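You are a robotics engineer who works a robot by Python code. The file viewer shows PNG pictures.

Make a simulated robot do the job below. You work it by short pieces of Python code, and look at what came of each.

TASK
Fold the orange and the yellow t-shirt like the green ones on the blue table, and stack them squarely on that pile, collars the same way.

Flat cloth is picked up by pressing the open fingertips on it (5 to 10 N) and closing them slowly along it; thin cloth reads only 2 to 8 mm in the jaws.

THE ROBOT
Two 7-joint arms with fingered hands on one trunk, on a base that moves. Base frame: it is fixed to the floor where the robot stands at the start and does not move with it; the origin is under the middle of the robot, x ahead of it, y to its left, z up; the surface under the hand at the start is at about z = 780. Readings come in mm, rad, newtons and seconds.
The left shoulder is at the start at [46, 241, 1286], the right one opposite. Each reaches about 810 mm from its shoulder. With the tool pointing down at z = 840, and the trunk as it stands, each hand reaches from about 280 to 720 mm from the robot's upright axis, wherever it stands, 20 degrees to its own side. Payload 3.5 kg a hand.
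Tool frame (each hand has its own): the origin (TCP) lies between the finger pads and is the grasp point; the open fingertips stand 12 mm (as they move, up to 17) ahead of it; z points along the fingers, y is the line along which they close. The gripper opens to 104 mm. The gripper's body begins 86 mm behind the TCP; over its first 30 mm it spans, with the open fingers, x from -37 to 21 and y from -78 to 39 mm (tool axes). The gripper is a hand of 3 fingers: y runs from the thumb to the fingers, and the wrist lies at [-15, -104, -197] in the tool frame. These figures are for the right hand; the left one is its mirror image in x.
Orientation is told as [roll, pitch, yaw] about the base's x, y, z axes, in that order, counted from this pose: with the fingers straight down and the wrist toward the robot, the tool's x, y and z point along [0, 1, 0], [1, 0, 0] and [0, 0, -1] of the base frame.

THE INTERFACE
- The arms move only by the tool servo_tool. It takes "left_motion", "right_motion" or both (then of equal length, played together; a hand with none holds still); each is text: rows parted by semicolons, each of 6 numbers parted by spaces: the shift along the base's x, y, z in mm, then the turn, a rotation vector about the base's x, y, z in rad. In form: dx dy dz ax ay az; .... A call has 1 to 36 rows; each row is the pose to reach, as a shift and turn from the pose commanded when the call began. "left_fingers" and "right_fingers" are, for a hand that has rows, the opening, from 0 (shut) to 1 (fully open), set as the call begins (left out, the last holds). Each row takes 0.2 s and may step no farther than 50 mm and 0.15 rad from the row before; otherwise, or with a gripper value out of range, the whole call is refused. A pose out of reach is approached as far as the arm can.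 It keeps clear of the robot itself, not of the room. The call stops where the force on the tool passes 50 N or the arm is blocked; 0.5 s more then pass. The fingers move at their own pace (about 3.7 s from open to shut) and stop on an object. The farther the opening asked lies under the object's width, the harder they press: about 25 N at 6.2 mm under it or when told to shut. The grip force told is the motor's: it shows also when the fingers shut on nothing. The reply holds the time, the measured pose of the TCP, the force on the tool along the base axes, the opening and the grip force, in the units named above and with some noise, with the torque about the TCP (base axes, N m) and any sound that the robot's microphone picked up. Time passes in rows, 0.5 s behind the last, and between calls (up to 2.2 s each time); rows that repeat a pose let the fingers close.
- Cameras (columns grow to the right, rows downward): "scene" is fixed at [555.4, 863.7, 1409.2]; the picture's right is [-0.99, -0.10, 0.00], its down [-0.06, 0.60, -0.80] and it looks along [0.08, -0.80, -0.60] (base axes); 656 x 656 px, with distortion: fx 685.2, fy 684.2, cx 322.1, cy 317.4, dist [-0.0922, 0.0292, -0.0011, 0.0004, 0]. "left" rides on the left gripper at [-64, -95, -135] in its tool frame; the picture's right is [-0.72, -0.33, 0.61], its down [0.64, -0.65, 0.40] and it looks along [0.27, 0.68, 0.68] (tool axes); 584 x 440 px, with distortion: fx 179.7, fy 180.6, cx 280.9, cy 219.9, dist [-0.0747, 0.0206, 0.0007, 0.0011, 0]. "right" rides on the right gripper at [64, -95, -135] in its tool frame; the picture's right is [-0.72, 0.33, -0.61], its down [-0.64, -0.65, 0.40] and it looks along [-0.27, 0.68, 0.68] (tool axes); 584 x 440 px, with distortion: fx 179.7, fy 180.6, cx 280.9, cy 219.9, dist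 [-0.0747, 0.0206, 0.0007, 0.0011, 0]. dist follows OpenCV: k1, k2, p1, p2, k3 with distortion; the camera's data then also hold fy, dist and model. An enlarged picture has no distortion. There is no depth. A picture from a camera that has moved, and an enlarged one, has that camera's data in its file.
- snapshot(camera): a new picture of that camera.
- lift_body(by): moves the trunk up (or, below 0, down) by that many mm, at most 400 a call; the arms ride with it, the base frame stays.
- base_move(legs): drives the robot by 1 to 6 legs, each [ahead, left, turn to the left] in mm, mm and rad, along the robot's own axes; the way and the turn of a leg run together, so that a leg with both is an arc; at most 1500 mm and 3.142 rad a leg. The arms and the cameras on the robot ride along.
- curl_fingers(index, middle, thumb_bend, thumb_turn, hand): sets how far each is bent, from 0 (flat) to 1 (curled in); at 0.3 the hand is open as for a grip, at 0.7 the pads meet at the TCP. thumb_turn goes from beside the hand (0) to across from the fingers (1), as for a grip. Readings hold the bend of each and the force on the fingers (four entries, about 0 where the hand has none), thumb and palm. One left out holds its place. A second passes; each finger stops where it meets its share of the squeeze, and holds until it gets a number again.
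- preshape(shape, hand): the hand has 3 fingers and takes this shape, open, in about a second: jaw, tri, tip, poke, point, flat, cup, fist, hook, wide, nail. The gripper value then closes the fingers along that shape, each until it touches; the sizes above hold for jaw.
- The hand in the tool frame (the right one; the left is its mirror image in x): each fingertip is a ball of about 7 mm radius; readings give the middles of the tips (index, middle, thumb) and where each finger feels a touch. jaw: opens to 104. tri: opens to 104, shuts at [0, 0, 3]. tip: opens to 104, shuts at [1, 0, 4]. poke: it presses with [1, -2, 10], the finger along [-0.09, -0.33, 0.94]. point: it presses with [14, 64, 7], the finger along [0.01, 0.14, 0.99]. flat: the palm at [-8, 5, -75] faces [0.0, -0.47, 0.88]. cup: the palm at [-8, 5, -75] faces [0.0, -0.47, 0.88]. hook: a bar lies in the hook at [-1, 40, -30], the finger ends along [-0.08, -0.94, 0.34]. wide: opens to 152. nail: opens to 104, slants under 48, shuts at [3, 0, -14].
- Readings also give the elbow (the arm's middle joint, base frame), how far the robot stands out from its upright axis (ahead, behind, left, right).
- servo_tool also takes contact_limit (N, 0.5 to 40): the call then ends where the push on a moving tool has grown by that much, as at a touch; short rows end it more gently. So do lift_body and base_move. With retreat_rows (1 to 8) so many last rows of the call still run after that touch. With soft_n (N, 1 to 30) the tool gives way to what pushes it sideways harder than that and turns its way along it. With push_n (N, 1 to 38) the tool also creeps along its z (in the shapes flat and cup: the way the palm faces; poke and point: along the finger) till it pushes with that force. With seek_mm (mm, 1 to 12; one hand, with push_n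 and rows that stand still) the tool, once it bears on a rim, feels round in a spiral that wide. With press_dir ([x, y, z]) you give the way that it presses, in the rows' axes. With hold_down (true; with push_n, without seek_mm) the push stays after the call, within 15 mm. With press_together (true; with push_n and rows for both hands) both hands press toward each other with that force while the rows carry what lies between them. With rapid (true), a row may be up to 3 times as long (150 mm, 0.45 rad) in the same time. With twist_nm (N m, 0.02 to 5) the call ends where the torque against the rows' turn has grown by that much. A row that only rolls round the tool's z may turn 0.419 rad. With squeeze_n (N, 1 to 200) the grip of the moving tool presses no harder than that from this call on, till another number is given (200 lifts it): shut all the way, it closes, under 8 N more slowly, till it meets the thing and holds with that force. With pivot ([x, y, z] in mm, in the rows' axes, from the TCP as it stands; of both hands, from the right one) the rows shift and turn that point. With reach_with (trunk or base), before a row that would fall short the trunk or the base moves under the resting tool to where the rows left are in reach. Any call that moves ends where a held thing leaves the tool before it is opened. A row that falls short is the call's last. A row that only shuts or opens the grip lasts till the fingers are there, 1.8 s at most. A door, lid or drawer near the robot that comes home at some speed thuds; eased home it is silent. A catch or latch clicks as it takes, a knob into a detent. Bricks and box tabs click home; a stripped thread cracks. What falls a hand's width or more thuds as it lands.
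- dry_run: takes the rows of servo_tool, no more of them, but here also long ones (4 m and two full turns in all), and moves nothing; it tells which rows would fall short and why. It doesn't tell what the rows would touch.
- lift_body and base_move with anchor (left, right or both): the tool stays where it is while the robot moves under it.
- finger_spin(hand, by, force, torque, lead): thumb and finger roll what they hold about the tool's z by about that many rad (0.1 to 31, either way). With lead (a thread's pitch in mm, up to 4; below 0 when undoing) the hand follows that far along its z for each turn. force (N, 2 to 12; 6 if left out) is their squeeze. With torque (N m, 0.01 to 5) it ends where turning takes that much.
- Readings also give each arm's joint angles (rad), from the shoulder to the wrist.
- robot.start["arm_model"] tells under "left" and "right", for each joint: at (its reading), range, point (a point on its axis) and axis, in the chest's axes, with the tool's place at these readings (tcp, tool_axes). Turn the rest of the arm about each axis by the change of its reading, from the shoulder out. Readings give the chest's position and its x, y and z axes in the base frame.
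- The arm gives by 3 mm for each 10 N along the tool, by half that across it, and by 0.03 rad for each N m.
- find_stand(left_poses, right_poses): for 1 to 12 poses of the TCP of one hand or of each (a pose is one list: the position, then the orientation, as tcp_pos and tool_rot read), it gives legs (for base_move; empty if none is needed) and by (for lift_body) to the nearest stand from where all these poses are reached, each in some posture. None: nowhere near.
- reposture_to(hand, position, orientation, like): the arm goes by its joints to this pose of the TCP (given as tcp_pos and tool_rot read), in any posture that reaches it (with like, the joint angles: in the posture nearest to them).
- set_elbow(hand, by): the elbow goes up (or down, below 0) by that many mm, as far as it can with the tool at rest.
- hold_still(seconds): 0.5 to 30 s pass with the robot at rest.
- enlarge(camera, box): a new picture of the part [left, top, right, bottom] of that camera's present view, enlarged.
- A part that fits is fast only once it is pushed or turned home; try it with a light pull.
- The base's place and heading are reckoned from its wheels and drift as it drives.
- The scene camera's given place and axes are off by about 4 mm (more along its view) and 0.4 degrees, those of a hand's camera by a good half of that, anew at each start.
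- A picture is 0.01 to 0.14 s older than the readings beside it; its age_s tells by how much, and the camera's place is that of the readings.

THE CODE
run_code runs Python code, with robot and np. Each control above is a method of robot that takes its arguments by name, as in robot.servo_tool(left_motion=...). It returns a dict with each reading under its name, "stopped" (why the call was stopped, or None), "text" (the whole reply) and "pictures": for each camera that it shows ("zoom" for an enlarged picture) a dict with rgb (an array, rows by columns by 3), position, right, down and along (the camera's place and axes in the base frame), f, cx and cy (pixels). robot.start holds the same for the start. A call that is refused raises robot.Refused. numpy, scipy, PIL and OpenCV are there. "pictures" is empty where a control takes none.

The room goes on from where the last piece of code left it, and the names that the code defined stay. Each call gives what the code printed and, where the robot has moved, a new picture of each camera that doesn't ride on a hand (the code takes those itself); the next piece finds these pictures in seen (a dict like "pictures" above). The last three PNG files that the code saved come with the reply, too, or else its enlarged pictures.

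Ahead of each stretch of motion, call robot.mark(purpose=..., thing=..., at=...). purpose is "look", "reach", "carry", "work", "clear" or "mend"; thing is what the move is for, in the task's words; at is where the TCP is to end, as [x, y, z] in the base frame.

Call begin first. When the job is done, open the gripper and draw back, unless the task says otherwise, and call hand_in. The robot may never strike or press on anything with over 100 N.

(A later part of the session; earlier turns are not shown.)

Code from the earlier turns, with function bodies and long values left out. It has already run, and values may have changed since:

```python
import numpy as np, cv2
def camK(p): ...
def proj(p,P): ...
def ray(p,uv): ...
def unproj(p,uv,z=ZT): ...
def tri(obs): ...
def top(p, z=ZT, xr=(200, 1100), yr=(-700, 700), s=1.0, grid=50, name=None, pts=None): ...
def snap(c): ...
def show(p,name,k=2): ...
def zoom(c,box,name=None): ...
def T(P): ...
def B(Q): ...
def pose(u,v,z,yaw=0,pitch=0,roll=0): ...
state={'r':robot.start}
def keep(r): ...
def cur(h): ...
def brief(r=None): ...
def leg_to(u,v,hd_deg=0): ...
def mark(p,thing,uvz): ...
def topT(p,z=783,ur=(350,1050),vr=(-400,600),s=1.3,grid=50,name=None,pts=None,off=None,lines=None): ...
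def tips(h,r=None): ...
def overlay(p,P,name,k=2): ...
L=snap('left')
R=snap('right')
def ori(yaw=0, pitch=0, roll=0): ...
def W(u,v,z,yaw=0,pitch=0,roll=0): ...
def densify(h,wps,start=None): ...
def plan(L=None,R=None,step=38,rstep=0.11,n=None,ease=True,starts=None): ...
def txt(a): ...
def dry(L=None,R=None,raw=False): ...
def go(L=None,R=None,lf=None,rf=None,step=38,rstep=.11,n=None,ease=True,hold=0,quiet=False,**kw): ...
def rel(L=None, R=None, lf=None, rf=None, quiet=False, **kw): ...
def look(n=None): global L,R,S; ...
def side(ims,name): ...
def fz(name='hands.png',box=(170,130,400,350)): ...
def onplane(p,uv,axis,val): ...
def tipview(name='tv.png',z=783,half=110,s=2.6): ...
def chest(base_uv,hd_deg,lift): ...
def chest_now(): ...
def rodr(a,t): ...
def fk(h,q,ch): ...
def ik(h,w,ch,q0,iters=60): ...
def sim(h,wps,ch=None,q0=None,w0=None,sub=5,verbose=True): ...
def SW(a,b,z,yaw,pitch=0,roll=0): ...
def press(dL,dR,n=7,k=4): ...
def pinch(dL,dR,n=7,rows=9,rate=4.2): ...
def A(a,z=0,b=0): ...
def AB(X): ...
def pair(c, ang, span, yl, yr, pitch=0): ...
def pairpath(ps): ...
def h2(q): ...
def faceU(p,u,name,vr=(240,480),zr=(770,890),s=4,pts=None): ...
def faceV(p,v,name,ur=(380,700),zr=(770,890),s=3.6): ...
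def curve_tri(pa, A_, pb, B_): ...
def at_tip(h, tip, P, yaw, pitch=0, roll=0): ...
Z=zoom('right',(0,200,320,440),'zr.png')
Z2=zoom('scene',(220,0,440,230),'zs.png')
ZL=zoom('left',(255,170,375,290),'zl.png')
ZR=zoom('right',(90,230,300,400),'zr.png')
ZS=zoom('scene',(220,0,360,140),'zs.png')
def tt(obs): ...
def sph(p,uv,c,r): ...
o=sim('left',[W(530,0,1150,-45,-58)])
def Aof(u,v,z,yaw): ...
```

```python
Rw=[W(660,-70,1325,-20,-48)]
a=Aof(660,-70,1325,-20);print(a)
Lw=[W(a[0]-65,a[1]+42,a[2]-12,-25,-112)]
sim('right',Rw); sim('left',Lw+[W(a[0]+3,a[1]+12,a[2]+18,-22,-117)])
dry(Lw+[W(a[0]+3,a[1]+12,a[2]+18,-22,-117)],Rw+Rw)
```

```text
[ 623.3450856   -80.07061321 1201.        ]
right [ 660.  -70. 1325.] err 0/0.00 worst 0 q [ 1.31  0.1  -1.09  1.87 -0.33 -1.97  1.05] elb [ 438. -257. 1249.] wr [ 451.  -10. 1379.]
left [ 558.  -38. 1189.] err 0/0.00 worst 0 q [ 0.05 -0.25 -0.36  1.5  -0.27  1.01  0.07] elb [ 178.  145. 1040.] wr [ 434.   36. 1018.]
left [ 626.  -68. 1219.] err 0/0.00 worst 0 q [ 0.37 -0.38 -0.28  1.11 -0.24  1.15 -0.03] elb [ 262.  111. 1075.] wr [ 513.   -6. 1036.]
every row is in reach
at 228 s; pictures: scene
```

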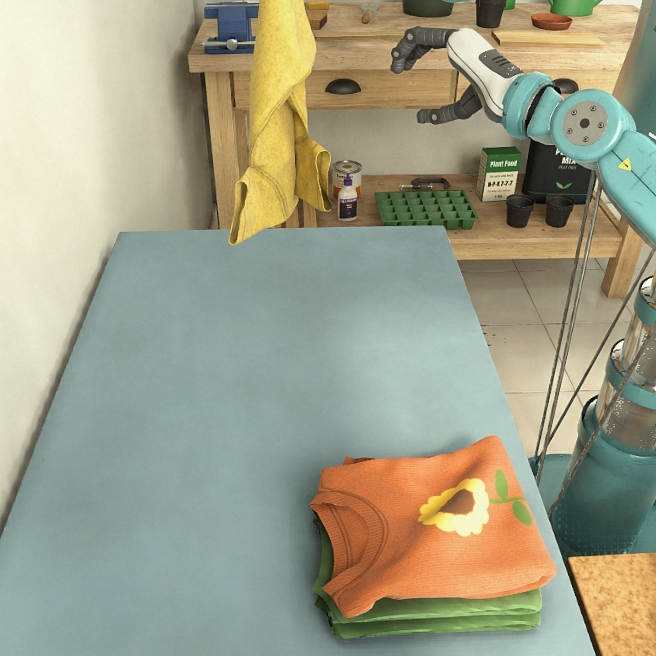

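```python
a=Aof(665,-72,1305,-20)
mark('reach','hem corner of the yellow t-shirt',a+[3,12,18])
Rw=[W(665,-72,1305,-20,-45)]
Lw=[W(a[0]-70,a[1]+44,a[2]-5,-25,-112)]
go(Lw,Rw,lf=0.55,hold=4)
look()
show(L,'l.png',2); show(R,'r.png',2)
ZS=zoom('scene',(240,0,440,200),'zs.png')
```

```text
t 232.6 stopped: None
  left uvz [ 558.2  -38.4 1176. ] rpy [179.7 -67.7 155.4] F [1.2, 1.2, 0.1] w 55.8 gf 0.0 ff [0.0, 0.1, 0.0, 0.0, 0.0, 0.0] elb [ 255.  246. 1046.]
     q [0.349, 0.131, -0.935, 1.44, 0.567, 1.145, -0.51] tips [[-5.6, 35.6, 4.8], [10.4, 35.1, 3.8], [-1.0, -36.2, 3.4]]
  right uvz [ 664.5  -72.4 1305.2] rpy [  0.3 -45.  -20.3] F [0.3, 1.0, -1.3] w 3.2 gf 24.9 ff [0.0, 0.1, 0.1, 0.1, 0.0, 0.0] elb [ 435. -259. 1239.]
     q [1.272, 0.106, -1.075, 1.854, -0.302, -1.958, 1.072] tips [[2.6, 6.9, 2.9], [-11.1, 8.0, 4.3], [-2.8, -5.6, 0.8]]
  base uv [112.7  -9.2] hdg -0.22 chest [ 128.  -10. 1330.] pitch 2.8 travel [-425.0, 329.0]
  > left joints allow a turn about the tool's z of: [4.712, -0.873]
  > right joints allow a turn about the tool's z of: [0.873, -4.363]
at 233 s; pictures: scene, l.png, r.png, zs.png
```

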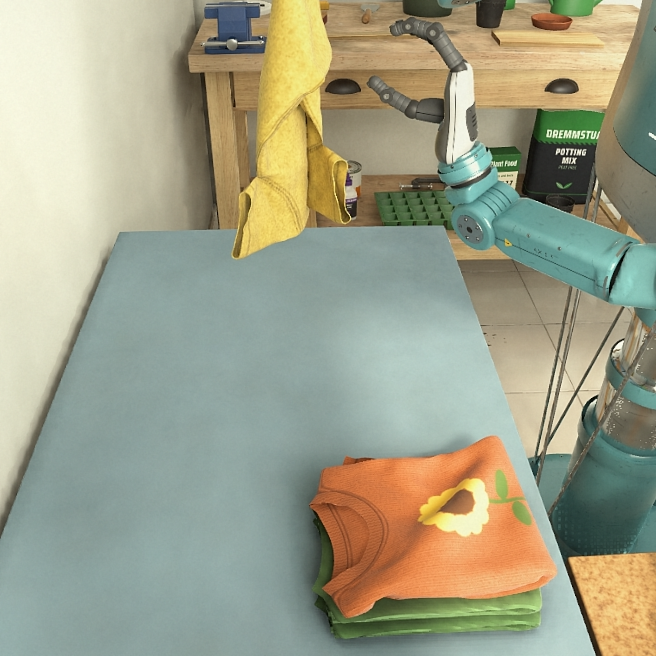

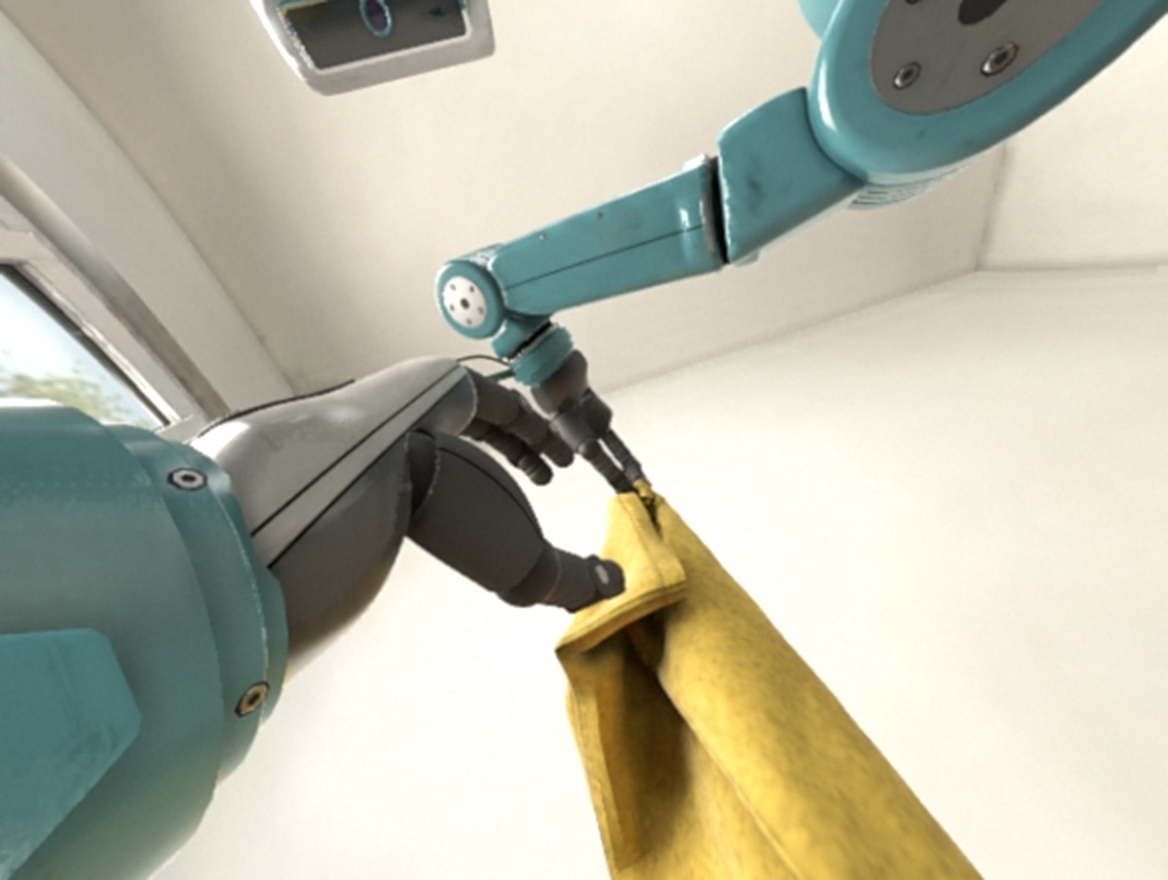

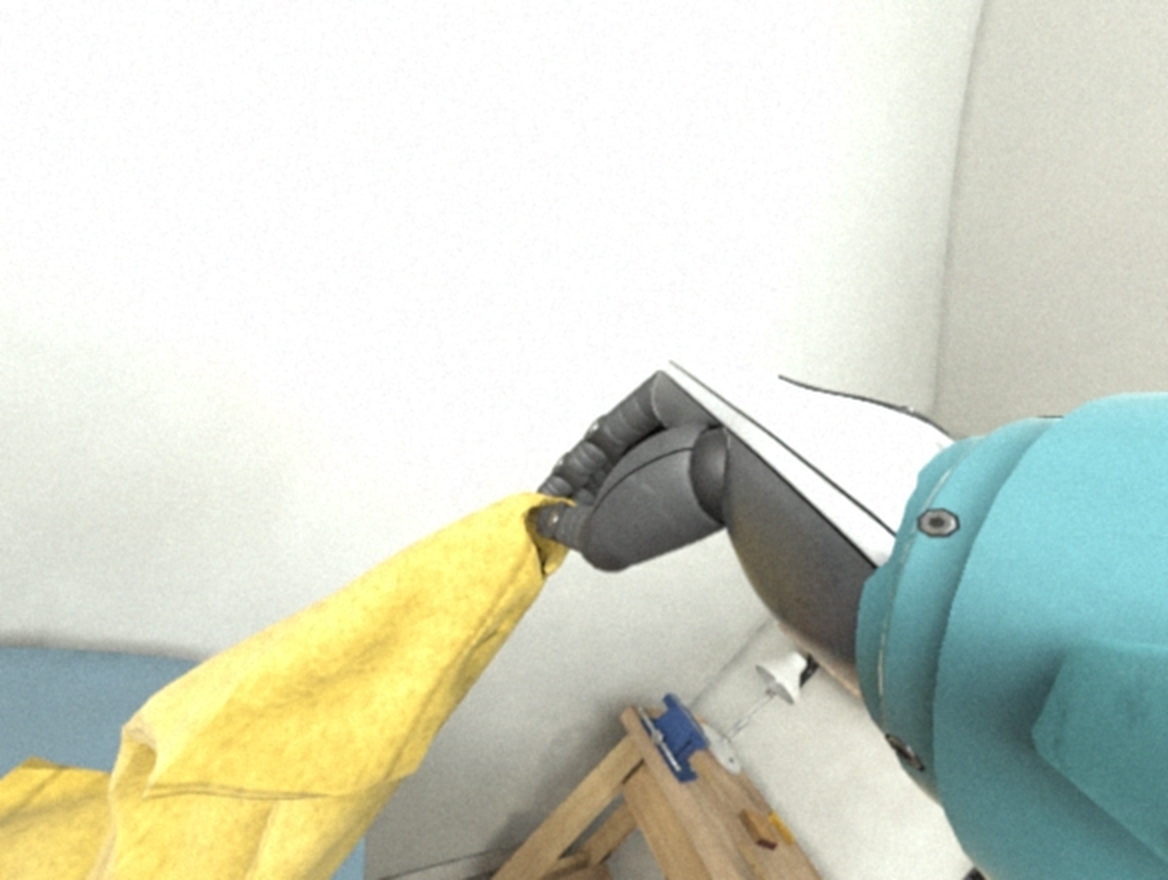

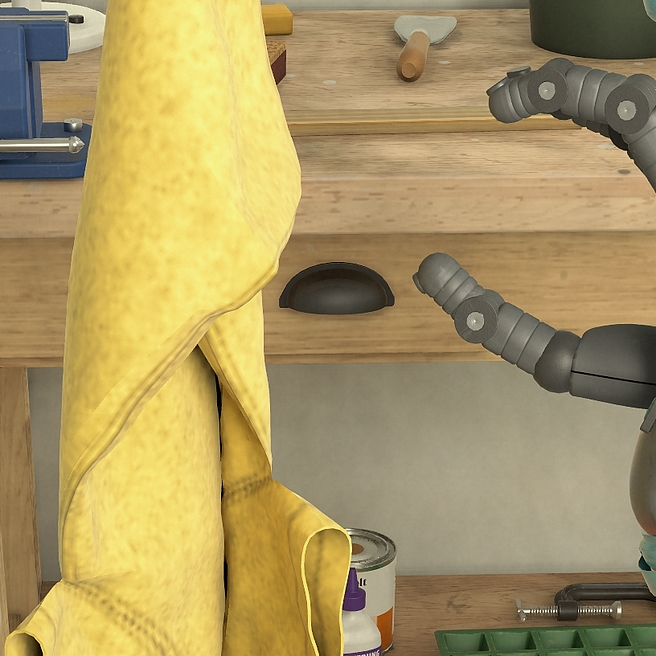

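```python
ZL=zoom('left',(260,235,390,355),'zl.png')
ZR=zoom('right',(50,230,300,430),'zr.png')
print(T(tips('left')).round(1))
tp=tips('left')
print(proj(ZS,tp).round(0))
```

```text
[[ 547.6  -39.7 1210.8]
 [ 553.7  -24.9 1209.9]
 [ 573.1  -46.3 1143.8]]
[[524.  97.]
 [512. 110.]
 [442. 280.]]
at 233 s; pictures: zl.png, zr.png
```

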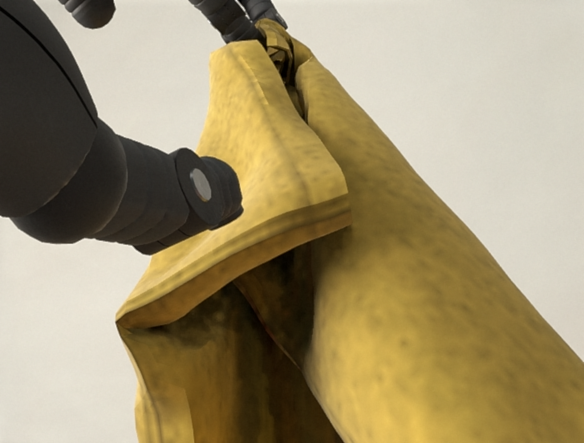

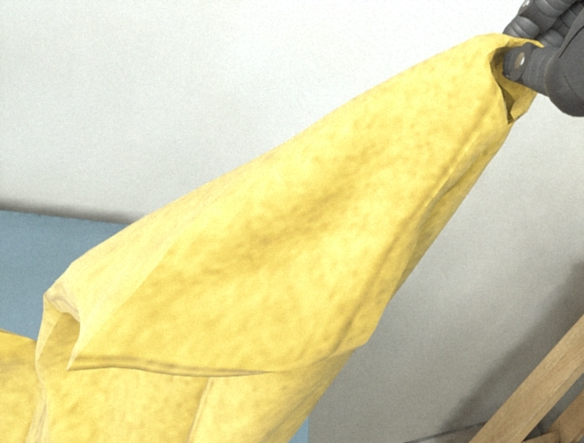

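```python
tt([(ZL,(349,197)),(ZR,(366,343))])
tt([(ZL,(116,321)),(ZR,(68,369))])
cl=[(349,200),(300,214),(260,232),(220,254),(180,280),(145,303),(117,321)]
cr=np.array([(366,343),(335,355),(305,367),(260,373),(200,376),(140,371),(68,368)],float)
crd=np.c_[np.interp(np.linspace(0,6,120),range(7),cr[:,0]),np.interp(np.linspace(0,6,120),range(7),cr[:,1])]
for q in cl:
    best=min(((tri([(ZL,q),(ZR,x)]),x) for x in crd),key=lambda t:t[0][1][0])
    print(q,T(best[0][0]).round(1),np.round(best[0][1],1),best[1].round(0),proj(ZS,best[0][0]).round(0))
print('hem')
cl=[(345,178),(320,140),(290,100),(270,60)]
cr=np.array([(366,343),(392,295),(420,230),(460,175),(505,122)],float)
crd=np.c_[np.interp(np.linspace(0,4,120),range(5),cr[:,0]),np.interp(np.linspace(0,4,120),range(5),cr[:,1])]
for q in cl:
    best=min(((tri([(ZL,q),(ZR,x)]),x) for x in crd),key=lambda t:t[0][1][0])
    print(q,T(best[0][0]).round(1),np.round(best[0][1],1),best[1].round(0),proj(ZS,best[0][0]).round(0))
print(T(unproj(ZS,[(300,195),(268,330),(268,420)],1165)))
```

```text
[ 630.3  -82.8 1178.6] [2.7 2.7]
[ 636.     1.3 1162. ] [1.1 1.1]
(349, 200) [ 629.7  -79.9 1175.2] [0. 0.] [347. 350.] [289. 171.]
(300, 214) [ 626.5  -63.6 1172.9] [0.1 0.1] [304. 367.] [300. 189.]
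(260, 232) [ 626.9  -49.7 1170.9] [0.1 0.1] [261. 373.] [300. 205.]
(220, 254) [ 628.5  -35.6 1168.6] [0.1 0.1] [213. 375.] [298. 223.]
(180, 280) [ 631.7  -20.9 1166.1] [0. 0.] [159. 373.] [291. 243.]
(145, 303) [ 634.6   -7.9 1163.9] [0.2 0.2] [104. 370.] [284. 260.]
(117, 321) [ 636.2    1.3 1162.1] [0.9 0.9] [ 68. 368.] [281. 274.]
hem
(345, 178) [ 627.6  -82.1 1182.3] [0.7 0.7] [366. 343.] [295. 149.]
(320, 140) [ 632.5  -80.  1204.4] [0. 0.] [395. 288.] [282.  89.]
(290, 100) [ 641.6  -77.  1237.6] [0.1 0.1] [438. 205.] [258.  -6.]
(270, 60) [ 643.6  -76.4 1268.1] [0.1 0.1] [484. 147.] [252. -99.]
[[ 625.42316537  -84.00972667 1165.        ]
 [ 643.25298691   67.96955087 1165.        ]
 [ 646.11354141  147.0957756  1165.        ]]
at 233 s; pictures: none, as the robot has not moved
```

```python
mark('reach','hem corner of the yellow t-shirt',(635,-62,1188))
go([W(610,-52,1181,-22,-116),W(635,-61,1187,-20,-118)],None,step=25,hold=1)
look()
print(T(tips('left')).round(1))
ZL=zoom('left',(240,215,390,355),'zl.png')
ZR=zoom('right',(50,230,300,430),'zr.png')
ZS=zoom('scene',(270,0,410,140),'zs.png')
```

```text
t 234.8 stopped: None
  left uvz [ 634.9  -60.6 1187.2] rpy [-179.5  -62.1  159.7] F [1.8, 1.0, 0.1] w 55.8 gf 0.1 ff [0.1, 0.1, 0.0, 0.1, 0.0, 0.0] elb [ 332.  180. 1094.]
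     q [0.658, -0.082, -1.014, 0.887, 0.682, 1.422, -0.466] tips [[-5.6, 35.6, 4.8], [10.4, 35.1, 3.8], [-1.0, -36.2, 3.4]]
  right uvz [ 664.7  -72.3 1304.7] rpy [  0.3 -45.  -20.3] F [0.2, 0.8, -1.1] w 3.2 gf 24.9 ff [0.0, 0.0, 0.0, 0.0, 0.0, 0.0] elb [ 435. -259. 1239.]
     q [1.271, 0.106, -1.075, 1.854, -0.304, -1.957, 1.073] tips [[2.6, 6.9, 2.9], [-11.1, 8.0, 4.3], [-2.8, -5.6, 0.8]]
  base uv [112.7  -9.1] hdg -0.22 chest [ 128.  -10. 1331.] pitch 2.8 travel [-425.0, 329.0]
  > left joints allow a turn about the tool's z of: [5.236, -0.524]
[[ 621.4  -61.6 1220.9]
 [ 626.2  -46.3 1220. ]
 [ 653.3  -68.5 1156.8]]
at 235 s; pictures: scene, zl.png, zr.png, zs.png
```

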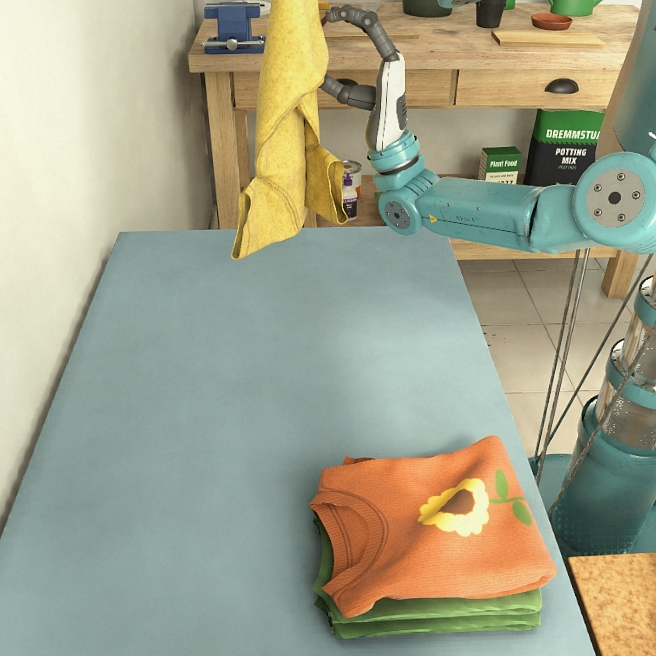

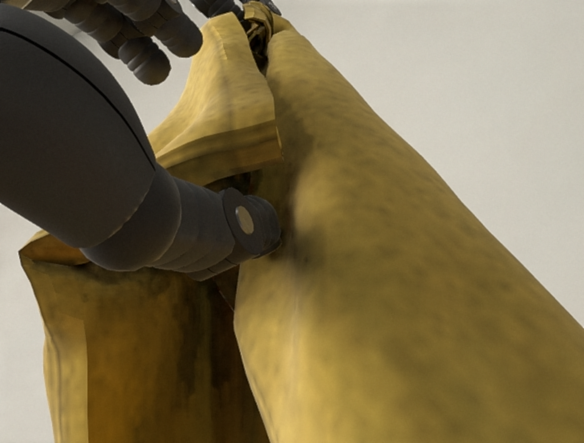

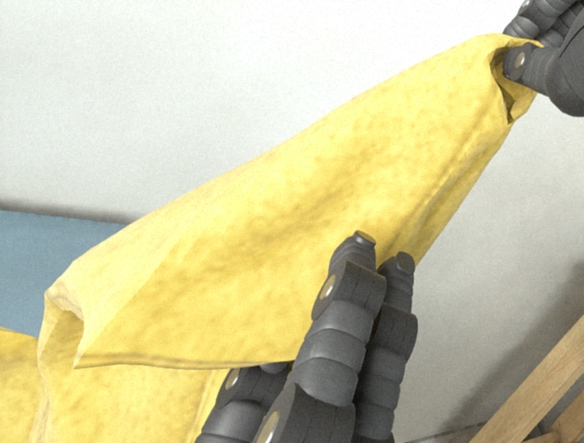

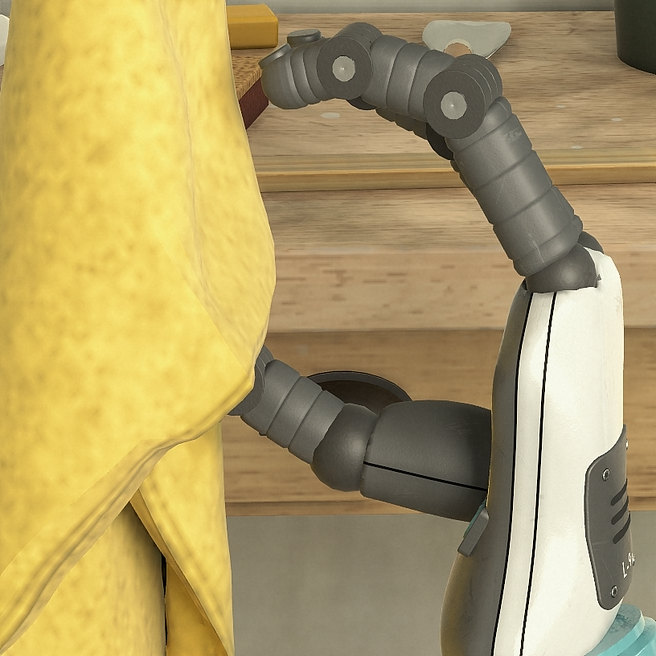

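```python
rows=[[0.3*i,0.1*i,0.6*i] for i in range(1,11)]+[[3,1,6]]*2
rel(rows,None,lf=0)
look()
ZL=zoom('left',(220,195,390,355),'zl.png')
ZR=zoom('right',(50,230,300,430),'zr.png')
ZS=zoom('scene',(270,0,410,140),'zs.png')
```

```text
t 240.0 stopped: None
  left uvz [ 637.8  -59.8 1193. ] rpy [-179.5  -62.1  159.6] F [1.4, 0.7, -0.1] w 0.0 gf 25.1 ff [0.1, 0.0, 0.0, 0.0, 0.0, 0.1] elb [ 354.  194. 1109.]
     q [0.764, -0.026, -1.246, 0.908, 0.935, 1.491, -0.553] tips [[-6.7, 4.4, 4.3], [11.0, 3.0, 4.1], [0.9, -7.5, 3.8]]
  right uvz [ 664.7  -72.4 1304.8] rpy [  0.3 -45.  -20.3] F [0.3, 1.3, -0.9] w 3.2 gf 25.5 ff [0.0, 0.0, 0.0, 0.0, 0.0, 0.1] elb [ 435. -259. 1239.]
     q [1.271, 0.106, -1.075, 1.854, -0.302, -1.957, 1.073] tips [[2.6, 6.9, 2.9], [-11.1, 8.0, 4.3], [-2.8, -5.6, 0.8]]
  base uv [112.7  -9.2] hdg -0.22 chest [ 128.  -10. 1331.] pitch 2.8 travel [-425.0, 329.0]
  > left joints allow a turn about the tool's z of: [3.665, -1.222]
at 241 s; pictures: scene, zl.png, zr.png, zs.png
```

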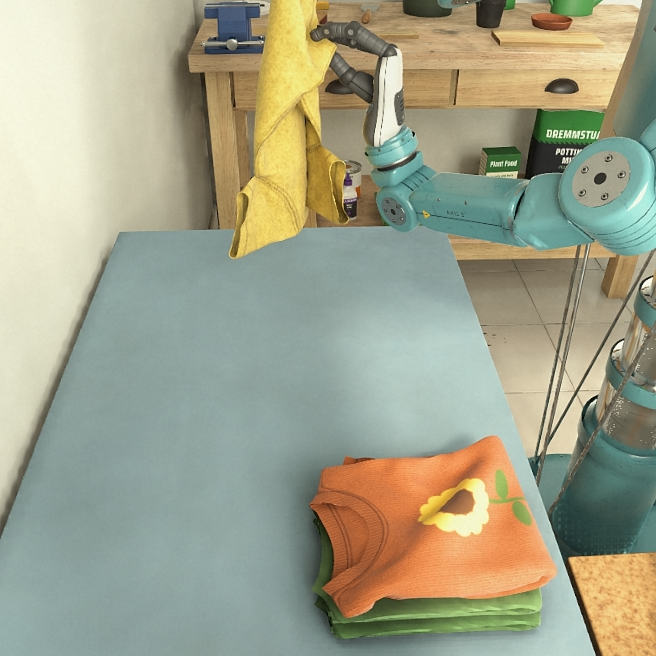

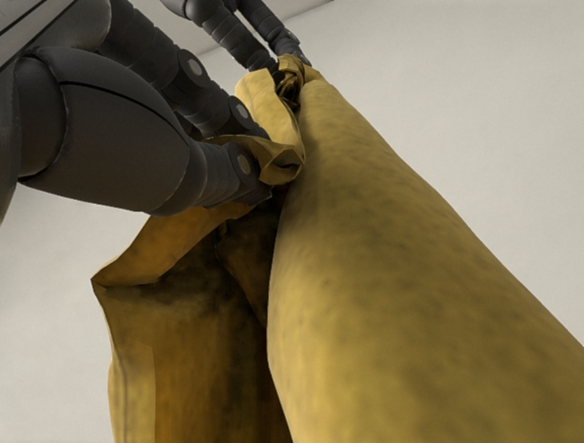

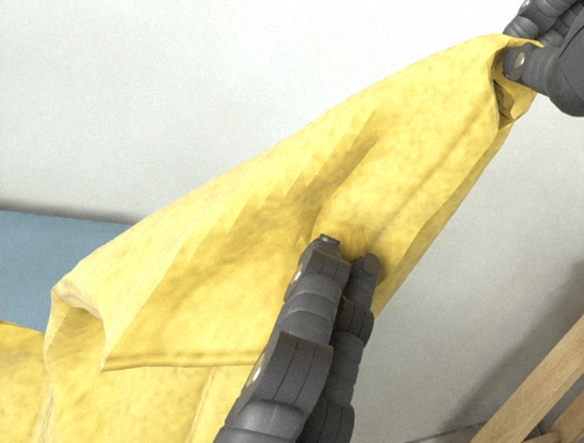

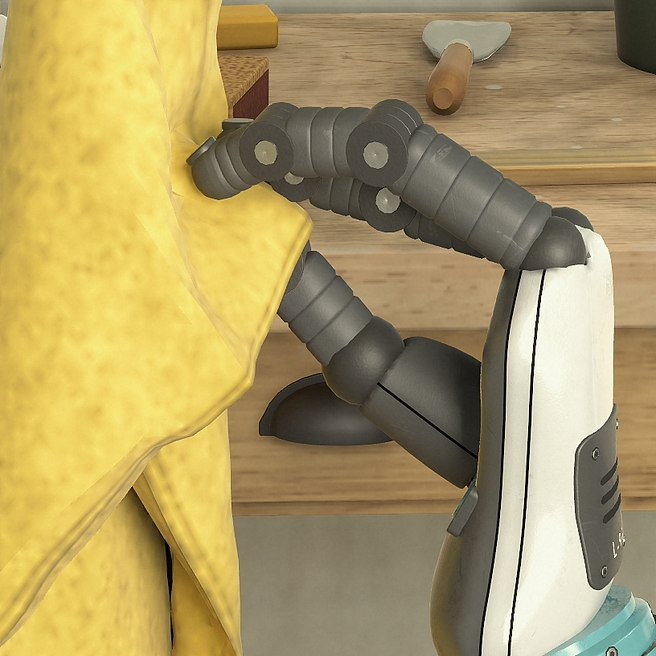

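```python
Lw=[W(625,-35,1250,-28,-102),W(640,-15,1370,-35,-72)]
Rw=[W(668,-98,1330,8,-50),W(665,-118,1380,24,-58)]
sim('left',Lw);sim('right',Rw)
dry(Lw,Rw)
mark('carry','yellow t-shirt',(640,-15,1370))
go(Lw,Rw,hold=1)
look(); show(L,'l.png',2); show(R,'r.png',2)
```

```text
left [ 625.  -35. 1250.] err 0/0.00 worst 0 q [ 0.71  0.32 -1.15  1.66  1.22  0.93 -0.81] elb [ 340.  300. 1104.] wr [ 481.   59. 1107.]
left [ 640.  -15. 1370.] err 0/0.00 worst 0 q [ 1.39  0.65 -1.3   2.11  2.78  0.8  -1.53] elb [ 402.  390. 1279.] wr [ 469.  123. 1332.]
right [ 668.  -98. 1330.] err 0/0.00 worst 0 q [ 1.17  0.49 -0.89  2.14  0.05 -1.4   0.96] elb [ 403. -373. 1226.] wr [ 454. -143. 1377.]
right [ 665. -118. 1380.] err 0/0.00 worst 0 q [ 1.16  0.71 -0.76  2.14  0.33 -0.93  0.88] elb [ 370. -434. 1240.] wr [ 468. -222. 1396.]
every row is in reach
t 244.7 stopped: None
  left uvz [ 639.7  -15.3 1369.9] rpy [ -0.2 -72.  -34.7] F [0.3, 1.0, -0.4] w 0.0 gf 25.4 ff [0.1, 0.0, 0.1, 0.0, 0.1, 0.1] elb [ 399.  377. 1236.]
     q [1.211, 0.595, -1.093, 2.114, 2.866, 0.75, -1.763] tips [[-6.7, 4.4, 4.3], [11.0, 3.0, 4.1], [0.9, -7.5, 3.8]]
  right uvz [ 665.3 -118.  1380.2] rpy [ -0.2 -57.9  24.2] F [0.1, 1.4, -0.9] w 3.2 gf 24.9 ff [0.1, 0.0, 0.0, 0.0, 0.0, 0.0] elb [ 371. -435. 1243.]
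     q [1.171, 0.716, -0.768, 2.138, 0.335, -0.93, 0.885] tips [[2.6, 6.9, 2.9], [-12.1, 7.6, 3.1], [-2.8, -5.6, 0.8]]
  base uv [112.7  -9.2] hdg -0.22 chest [ 128.  -10. 1330.] pitch 2.9 travel [-425.0, 329.0]
  > left joints allow a turn about the tool's z of: [5.76, -1.92]
  > right joints allow a turn about the tool's z of: [1.745, -0.698]
at 245 s; pictures: scene, l.png, r.png
```

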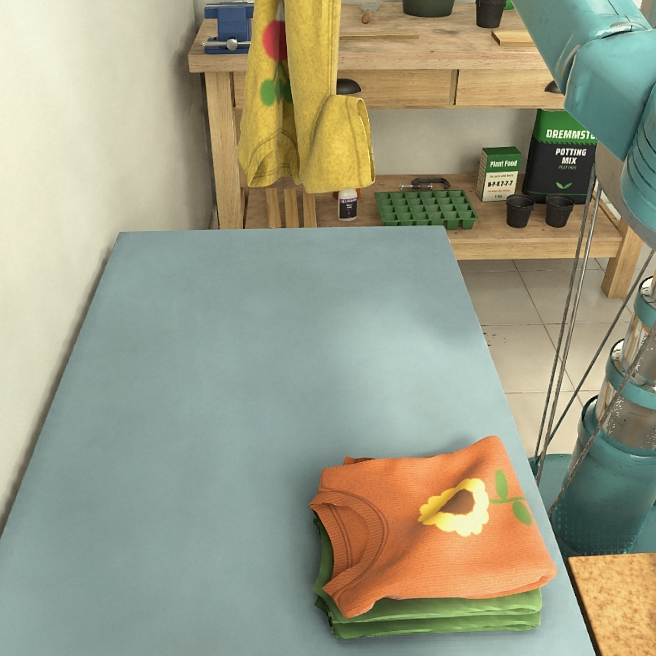

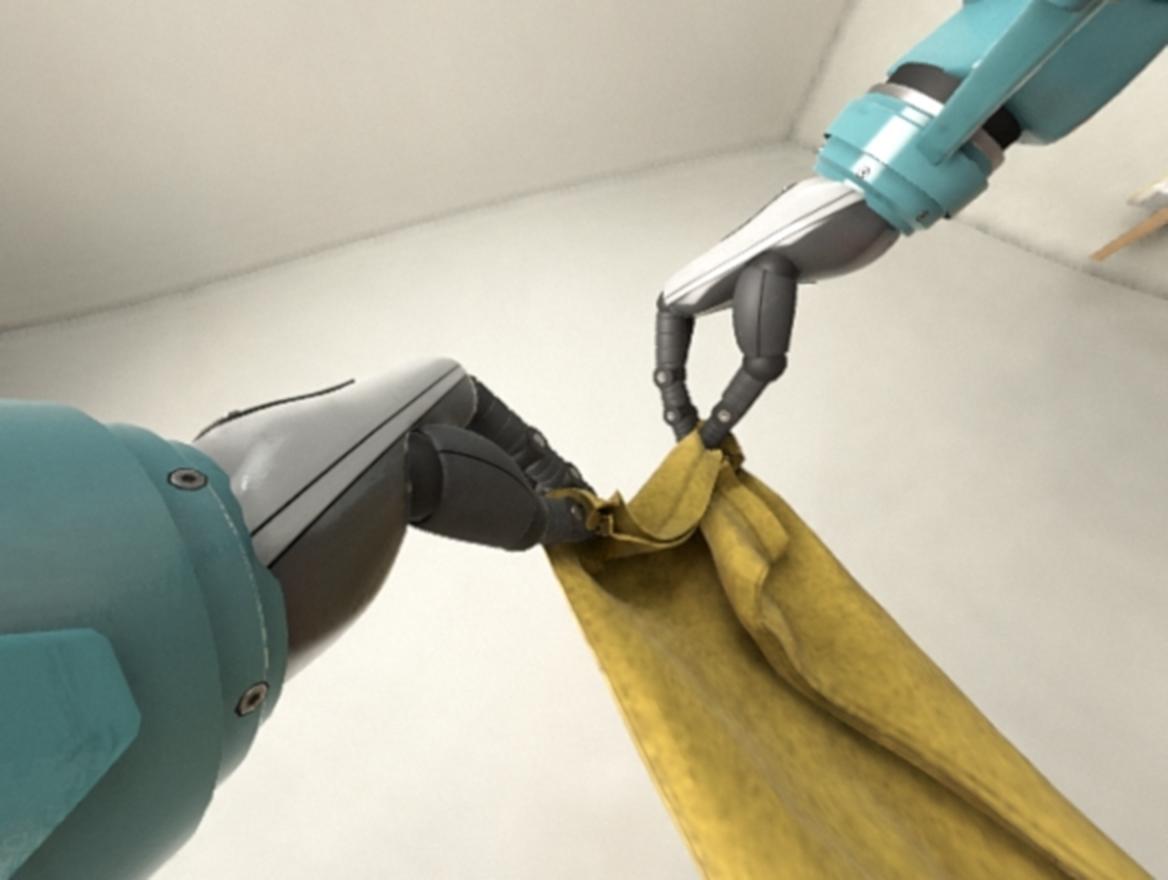

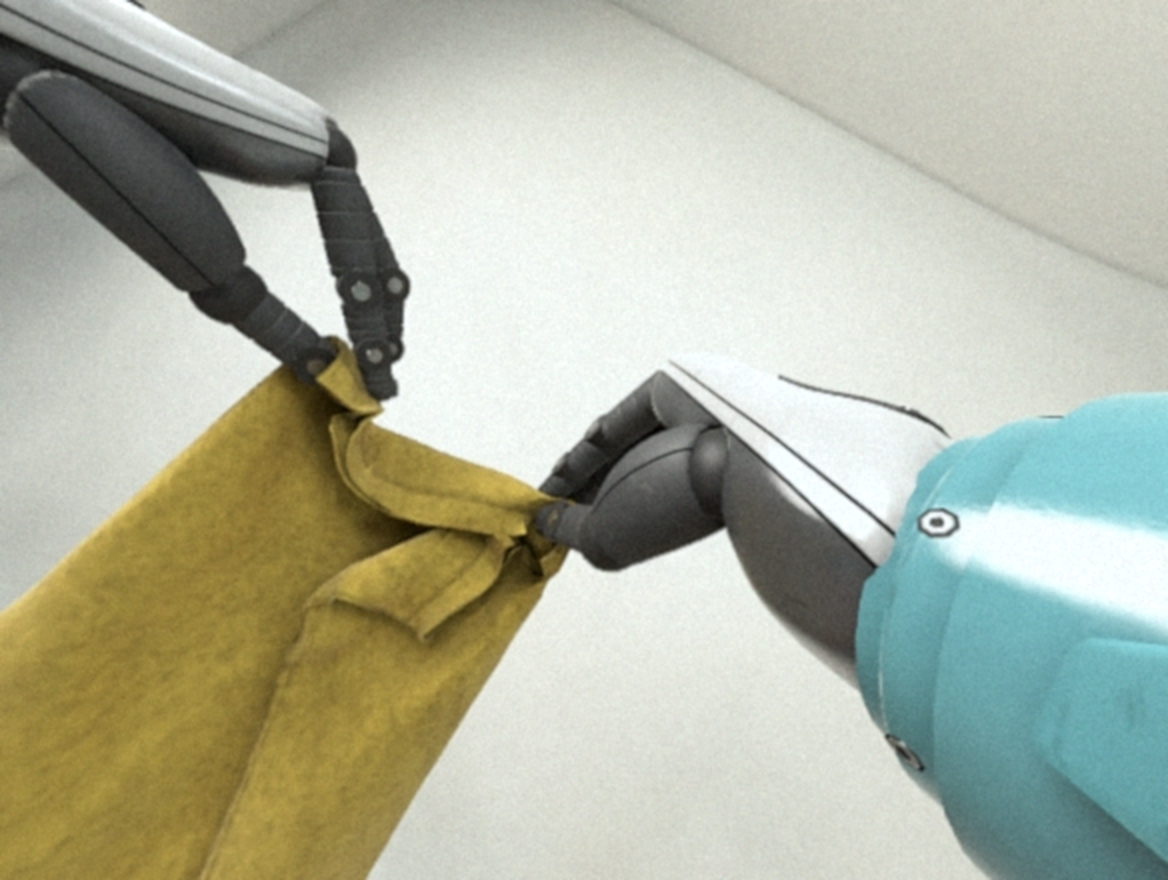

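```python
ZL=zoom('left',(260,190,440,370),'zl.png')
ZR=zoom('right',(120,160,310,350),'zr.png')
ZS=zoom('scene',(200,0,420,220),'zs.png')
```

```text
at 246 s; pictures: zl.png, zr.png, zs.png
```

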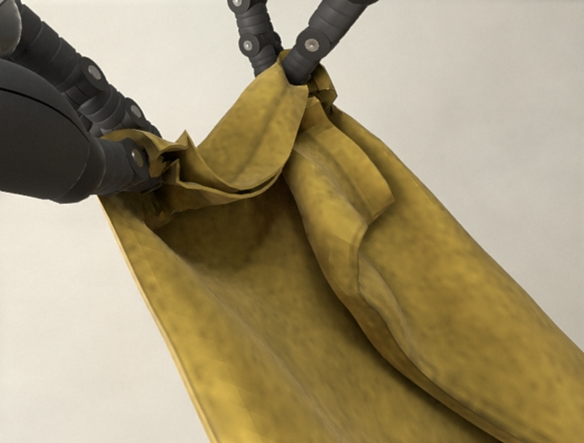

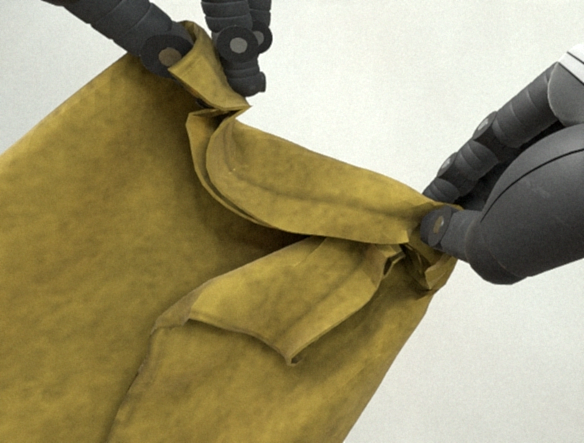

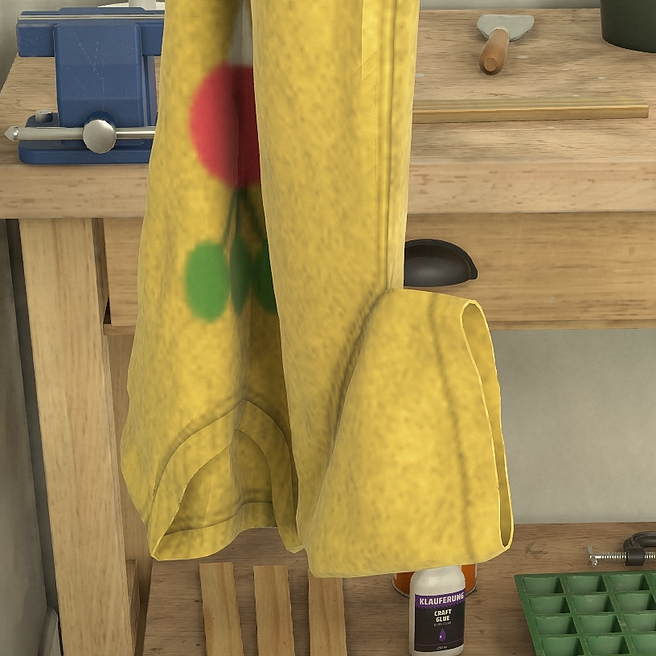

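```python
Bc=tt([(ZL,(393,200)),(ZR,(293,364))])
tt([(ZL,(362,232)),(ZR,(188,320))])
tt([(ZL,(358,290)),(ZR,(155,330))])
tt([(ZL,(315,98)),(ZR,(400,250))])
print(np.linalg.norm(Bc-np.array([665,-118,1380])))
curve_tri(ZR,[(150,345),(130,390),(108,440)],ZL,[(358,290),(385,340),(420,380),(470,415),(510,442)])
```

```text
[ 662.1 -109.1 1301.1] [0.3 0.3]
[ 638.5  -73.1 1300.3] [1.4 1.4]
[ 649.6  -62.2 1285. ] [1. 1.]
[ 663.5 -115.6 1358.7] [0.8 0.8]
79.42667793678764
(150, 345) [ 655.  -63. 1276.] 0.1 [372. 315.]
(130, 390) [ 663.  -65. 1256.] 0.0 [405. 363.]
(108, 440) [ 664.  -71. 1240.] 0.0 [451. 402.]
at 246 s; pictures: none, as the robot has not moved
```

```python
mark('clear','yellow t-shirt',(610,-165,1395))
rel(None,[[0,0,0]]*3+[[-3,-2,2],[-10,-7,6],[-22,-15,12],[-38,-28,16],[-55,-45,15]],rf=0.55,quiet=True)
mark('reach','other hem corner of the yellow t-shirt',(620,-60,1130))
Lw=[W(640,-8,1400,-35,-70),W(640,0,1435,-35,-68)]
Rw=[W(560,-190,1290,28,-66),W(530,-175,1140,32,-75)]
dry(Lw,Rw)
go(Lw,Rw,hold=3)
look(); show(L,'l.png',2); show(R,'r.png',2)
```

```text
every row is in reach
t 252.2 stopped: None
  left uvz [ 6.4030e+02 -3.0000e-01  1.4353e+03] rpy [  0.9 -67.9 -35.8] F [1.1, 1.3, -0.5] w 0.0 gf 25.2 ff [0.1, 0.0, 0.0, 0.1, 0.1, 0.1] elb [ 346.  372. 1512.]
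     q [2.438, 0.565, -2.232, 2.093, 2.869, 0.878, -0.707] tips [[-6.7, 4.4, 4.3], [11.0, 3.0, 4.1], [0.9, -7.5, 3.8]]
  right uvz [ 529.3 -174.9 1139.7] rpy [  0.2 -75.1  31.9] F [0.4, 2.3, -0.1] w 57.6 gf 0.1 ff [0.0, 0.0, 0.1, 0.1, 0.0, 0.0] elb [  82. -368. 1057.]
     q [-0.279, 0.405, -0.059, 2.176, -0.602, 0.325, 1.058] tips [[5.9, 34.6, 4.6], [-11.4, 36.1, 4.4], [-0.3, -37.4, 3.5]]
  base uv [112.7  -9.2] hdg -0.22 chest [ 128.  -10. 1330.] pitch 2.8 travel [-425.0, 329.0]
  > left joints allow a turn about the tool's z of: [0.698, 0.0]
  > right joints allow a turn about the tool's z of: [1.047, -3.142]
at 253 s; pictures: scene, l.png, r.png
```

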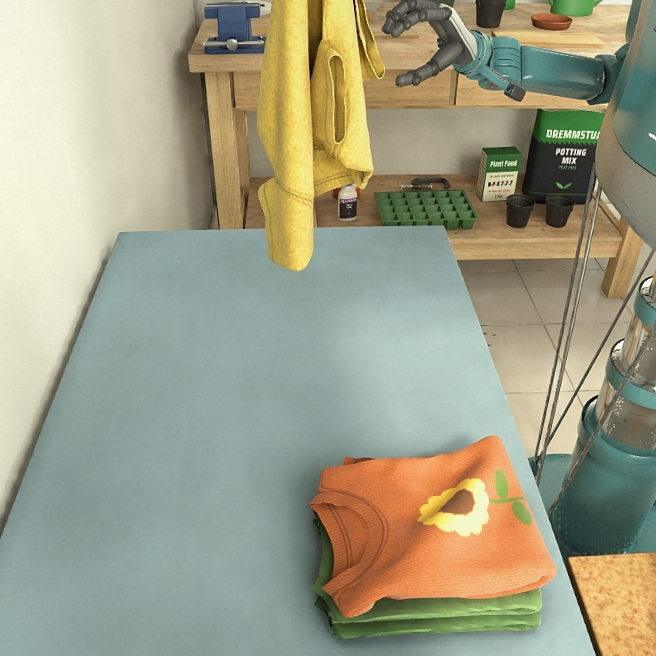

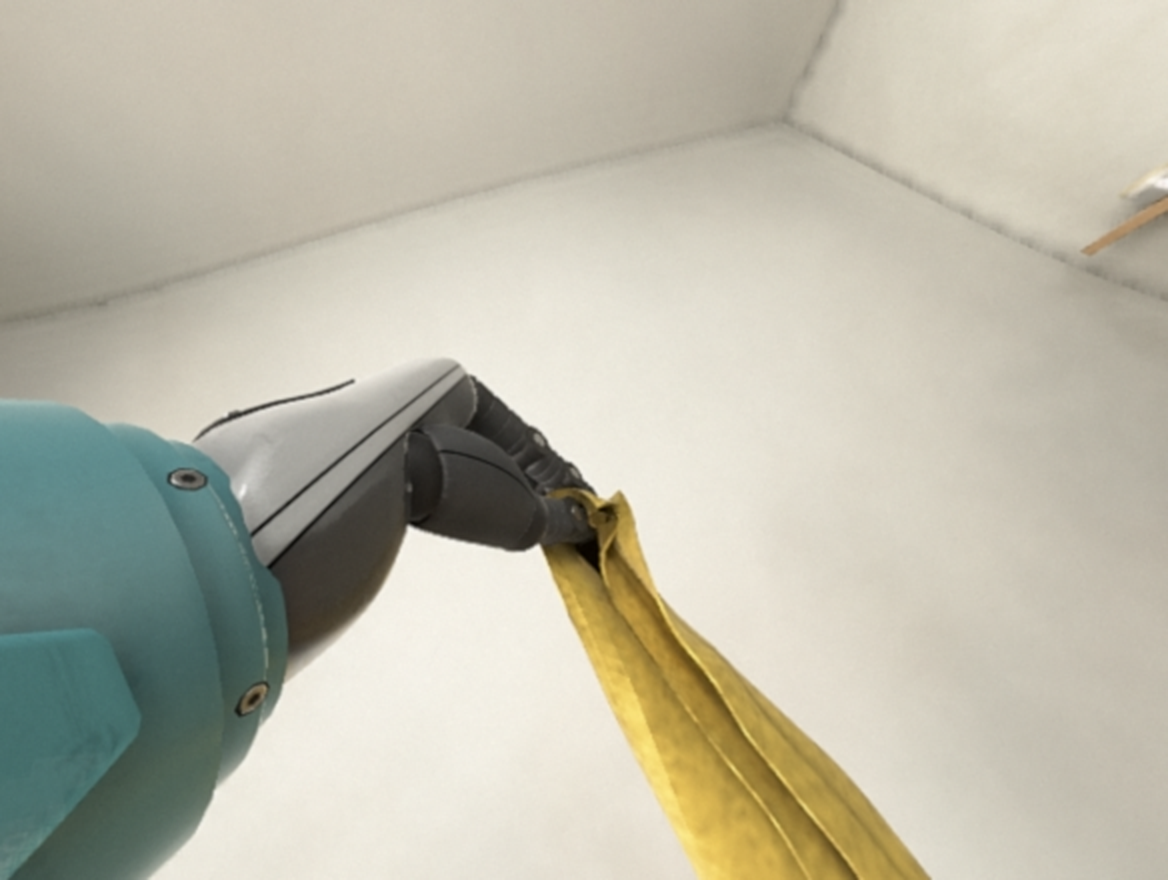

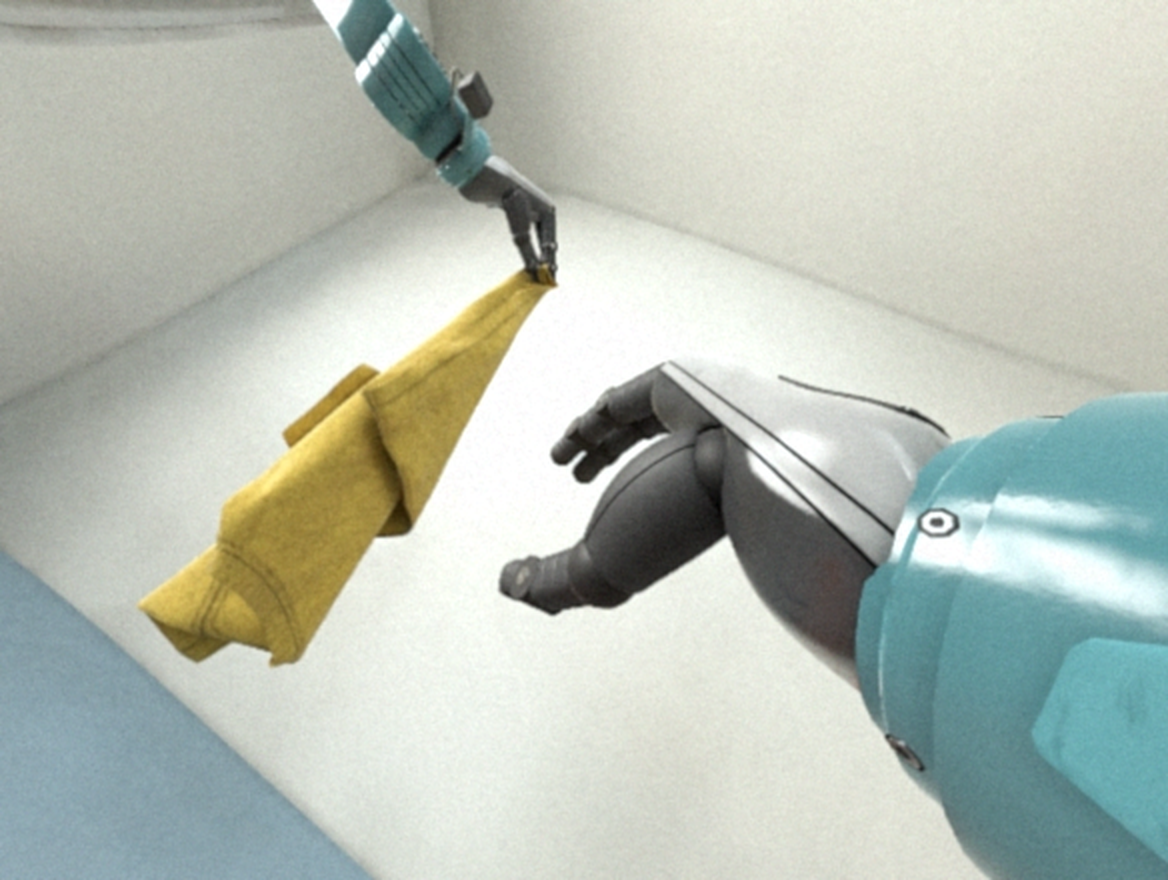

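```python
look()
ZR=zoom('right',(110,130,290,310),'zr.png')
ZS=zoom('scene',(250,0,420,170),'zs.png')
ZL=zoom('left',(280,260,520,440),'zl.png')
```

```text
at 256 s; pictures: zr.png, zs.png, zl.png
```

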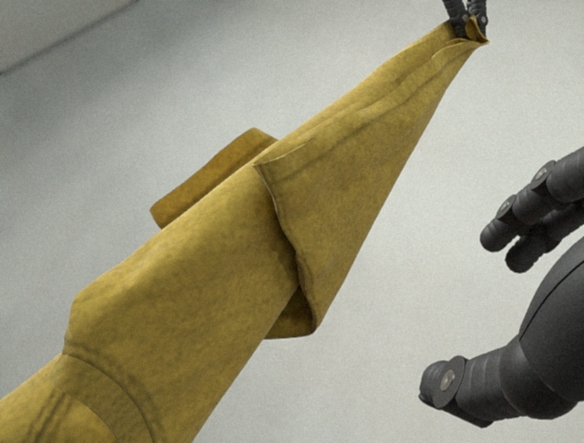

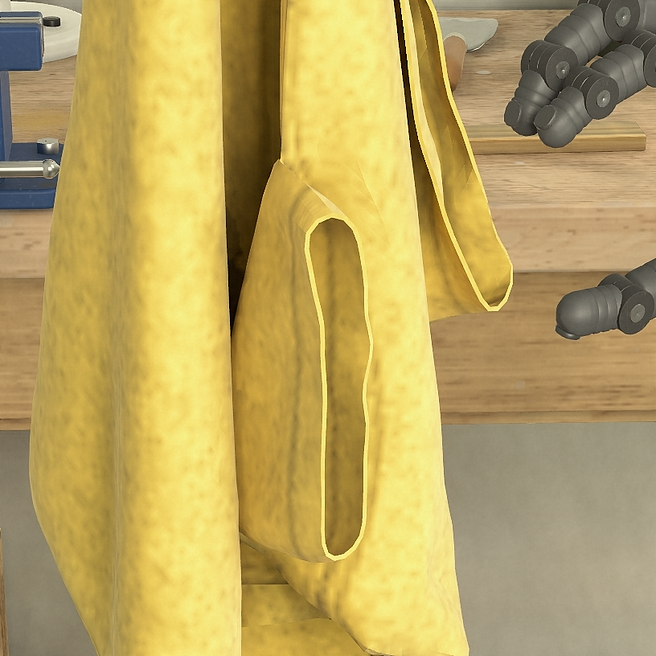

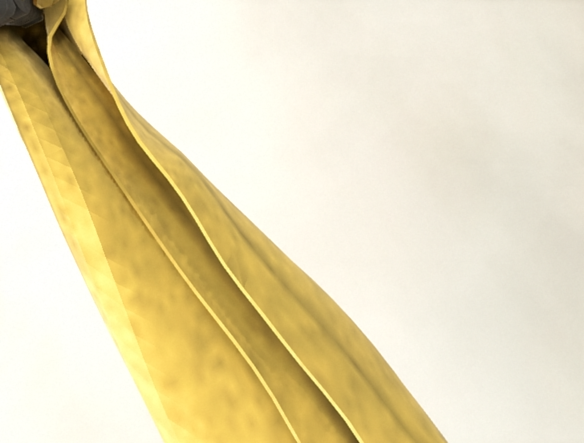

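```python
Bc=tt([(ZR,(254,165)),(ZS,(497,310))])
print(np.linalg.norm(Bc-np.array([640,0,1435])))
print('seam')
for q in [(430,320),(460,315)]:
    curve_tri(ZS,[q],ZR,[(254,165),(272,197),(278,222),(297,254),(301,288),(316,318),(312,335)])
print('hem')
curve_tri(ZS,[(512,265),(480,190),(455,110),(432,10)],ZR,[(254,165),(280,155),(306,142),(350,113),(400,75),(450,43)])
print('tips',T(tips('right')).round(0),proj(ZS,tips('right')).round(0))
print(T(R['position']))
for q in [(316,325),(297,254),(75,300),(265,338)]:
    o,D=ray(ZR,[q]); print(q,[T(o+D[0]*d).round(0) for d in (250,300,350)])
```

```text
[ 574.     0.  1164.7] [0.5 0.5]
278.23925448258143
seam
(430, 320) [ 593.  -13. 1157.] 0.1 [273. 200.]
(460, 315) [ 584.  -12. 1159.] 0.0 [268. 189.]
hem
(512, 265) [ 569.  -11. 1174.] 0.1 [275. 157.]
(480, 190) [ 580.   -8. 1197.] 0.0 [302. 144.]
(455, 110) [ 589.   -5. 1220.] 0.1 [325. 129.]
(432, 10) [ 597.   -2. 1248.] 0.1 [349. 113.]
tips [[ 537. -163. 1172.]
 [ 547. -177. 1173.]
 [ 524. -178. 1103.]] [[553. 140.]
 [522. 125.]
 [571. 323.]]
[ 363.87728234 -203.54469631 1083.        ]
(316, 325) [array([ 588.,  -95., 1106.]), array([ 633.,  -74., 1110.]), array([ 678.,  -52., 1115.])]
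(297, 254) [array([ 569.,  -69., 1129.]), array([ 611.,  -42., 1139.]), array([ 652.,  -15., 1148.])]
(75, 300) [array([ 538.,  -26., 1061.]), array([ 573.,   10., 1056.]), array([ 608.,   46., 1052.])]
(265, 338) [array([ 581.,  -81., 1087.]), array([ 625.,  -56., 1088.]), array([ 669.,  -31., 1089.])]
at 256 s; pictures: none, as the robot has not moved
```

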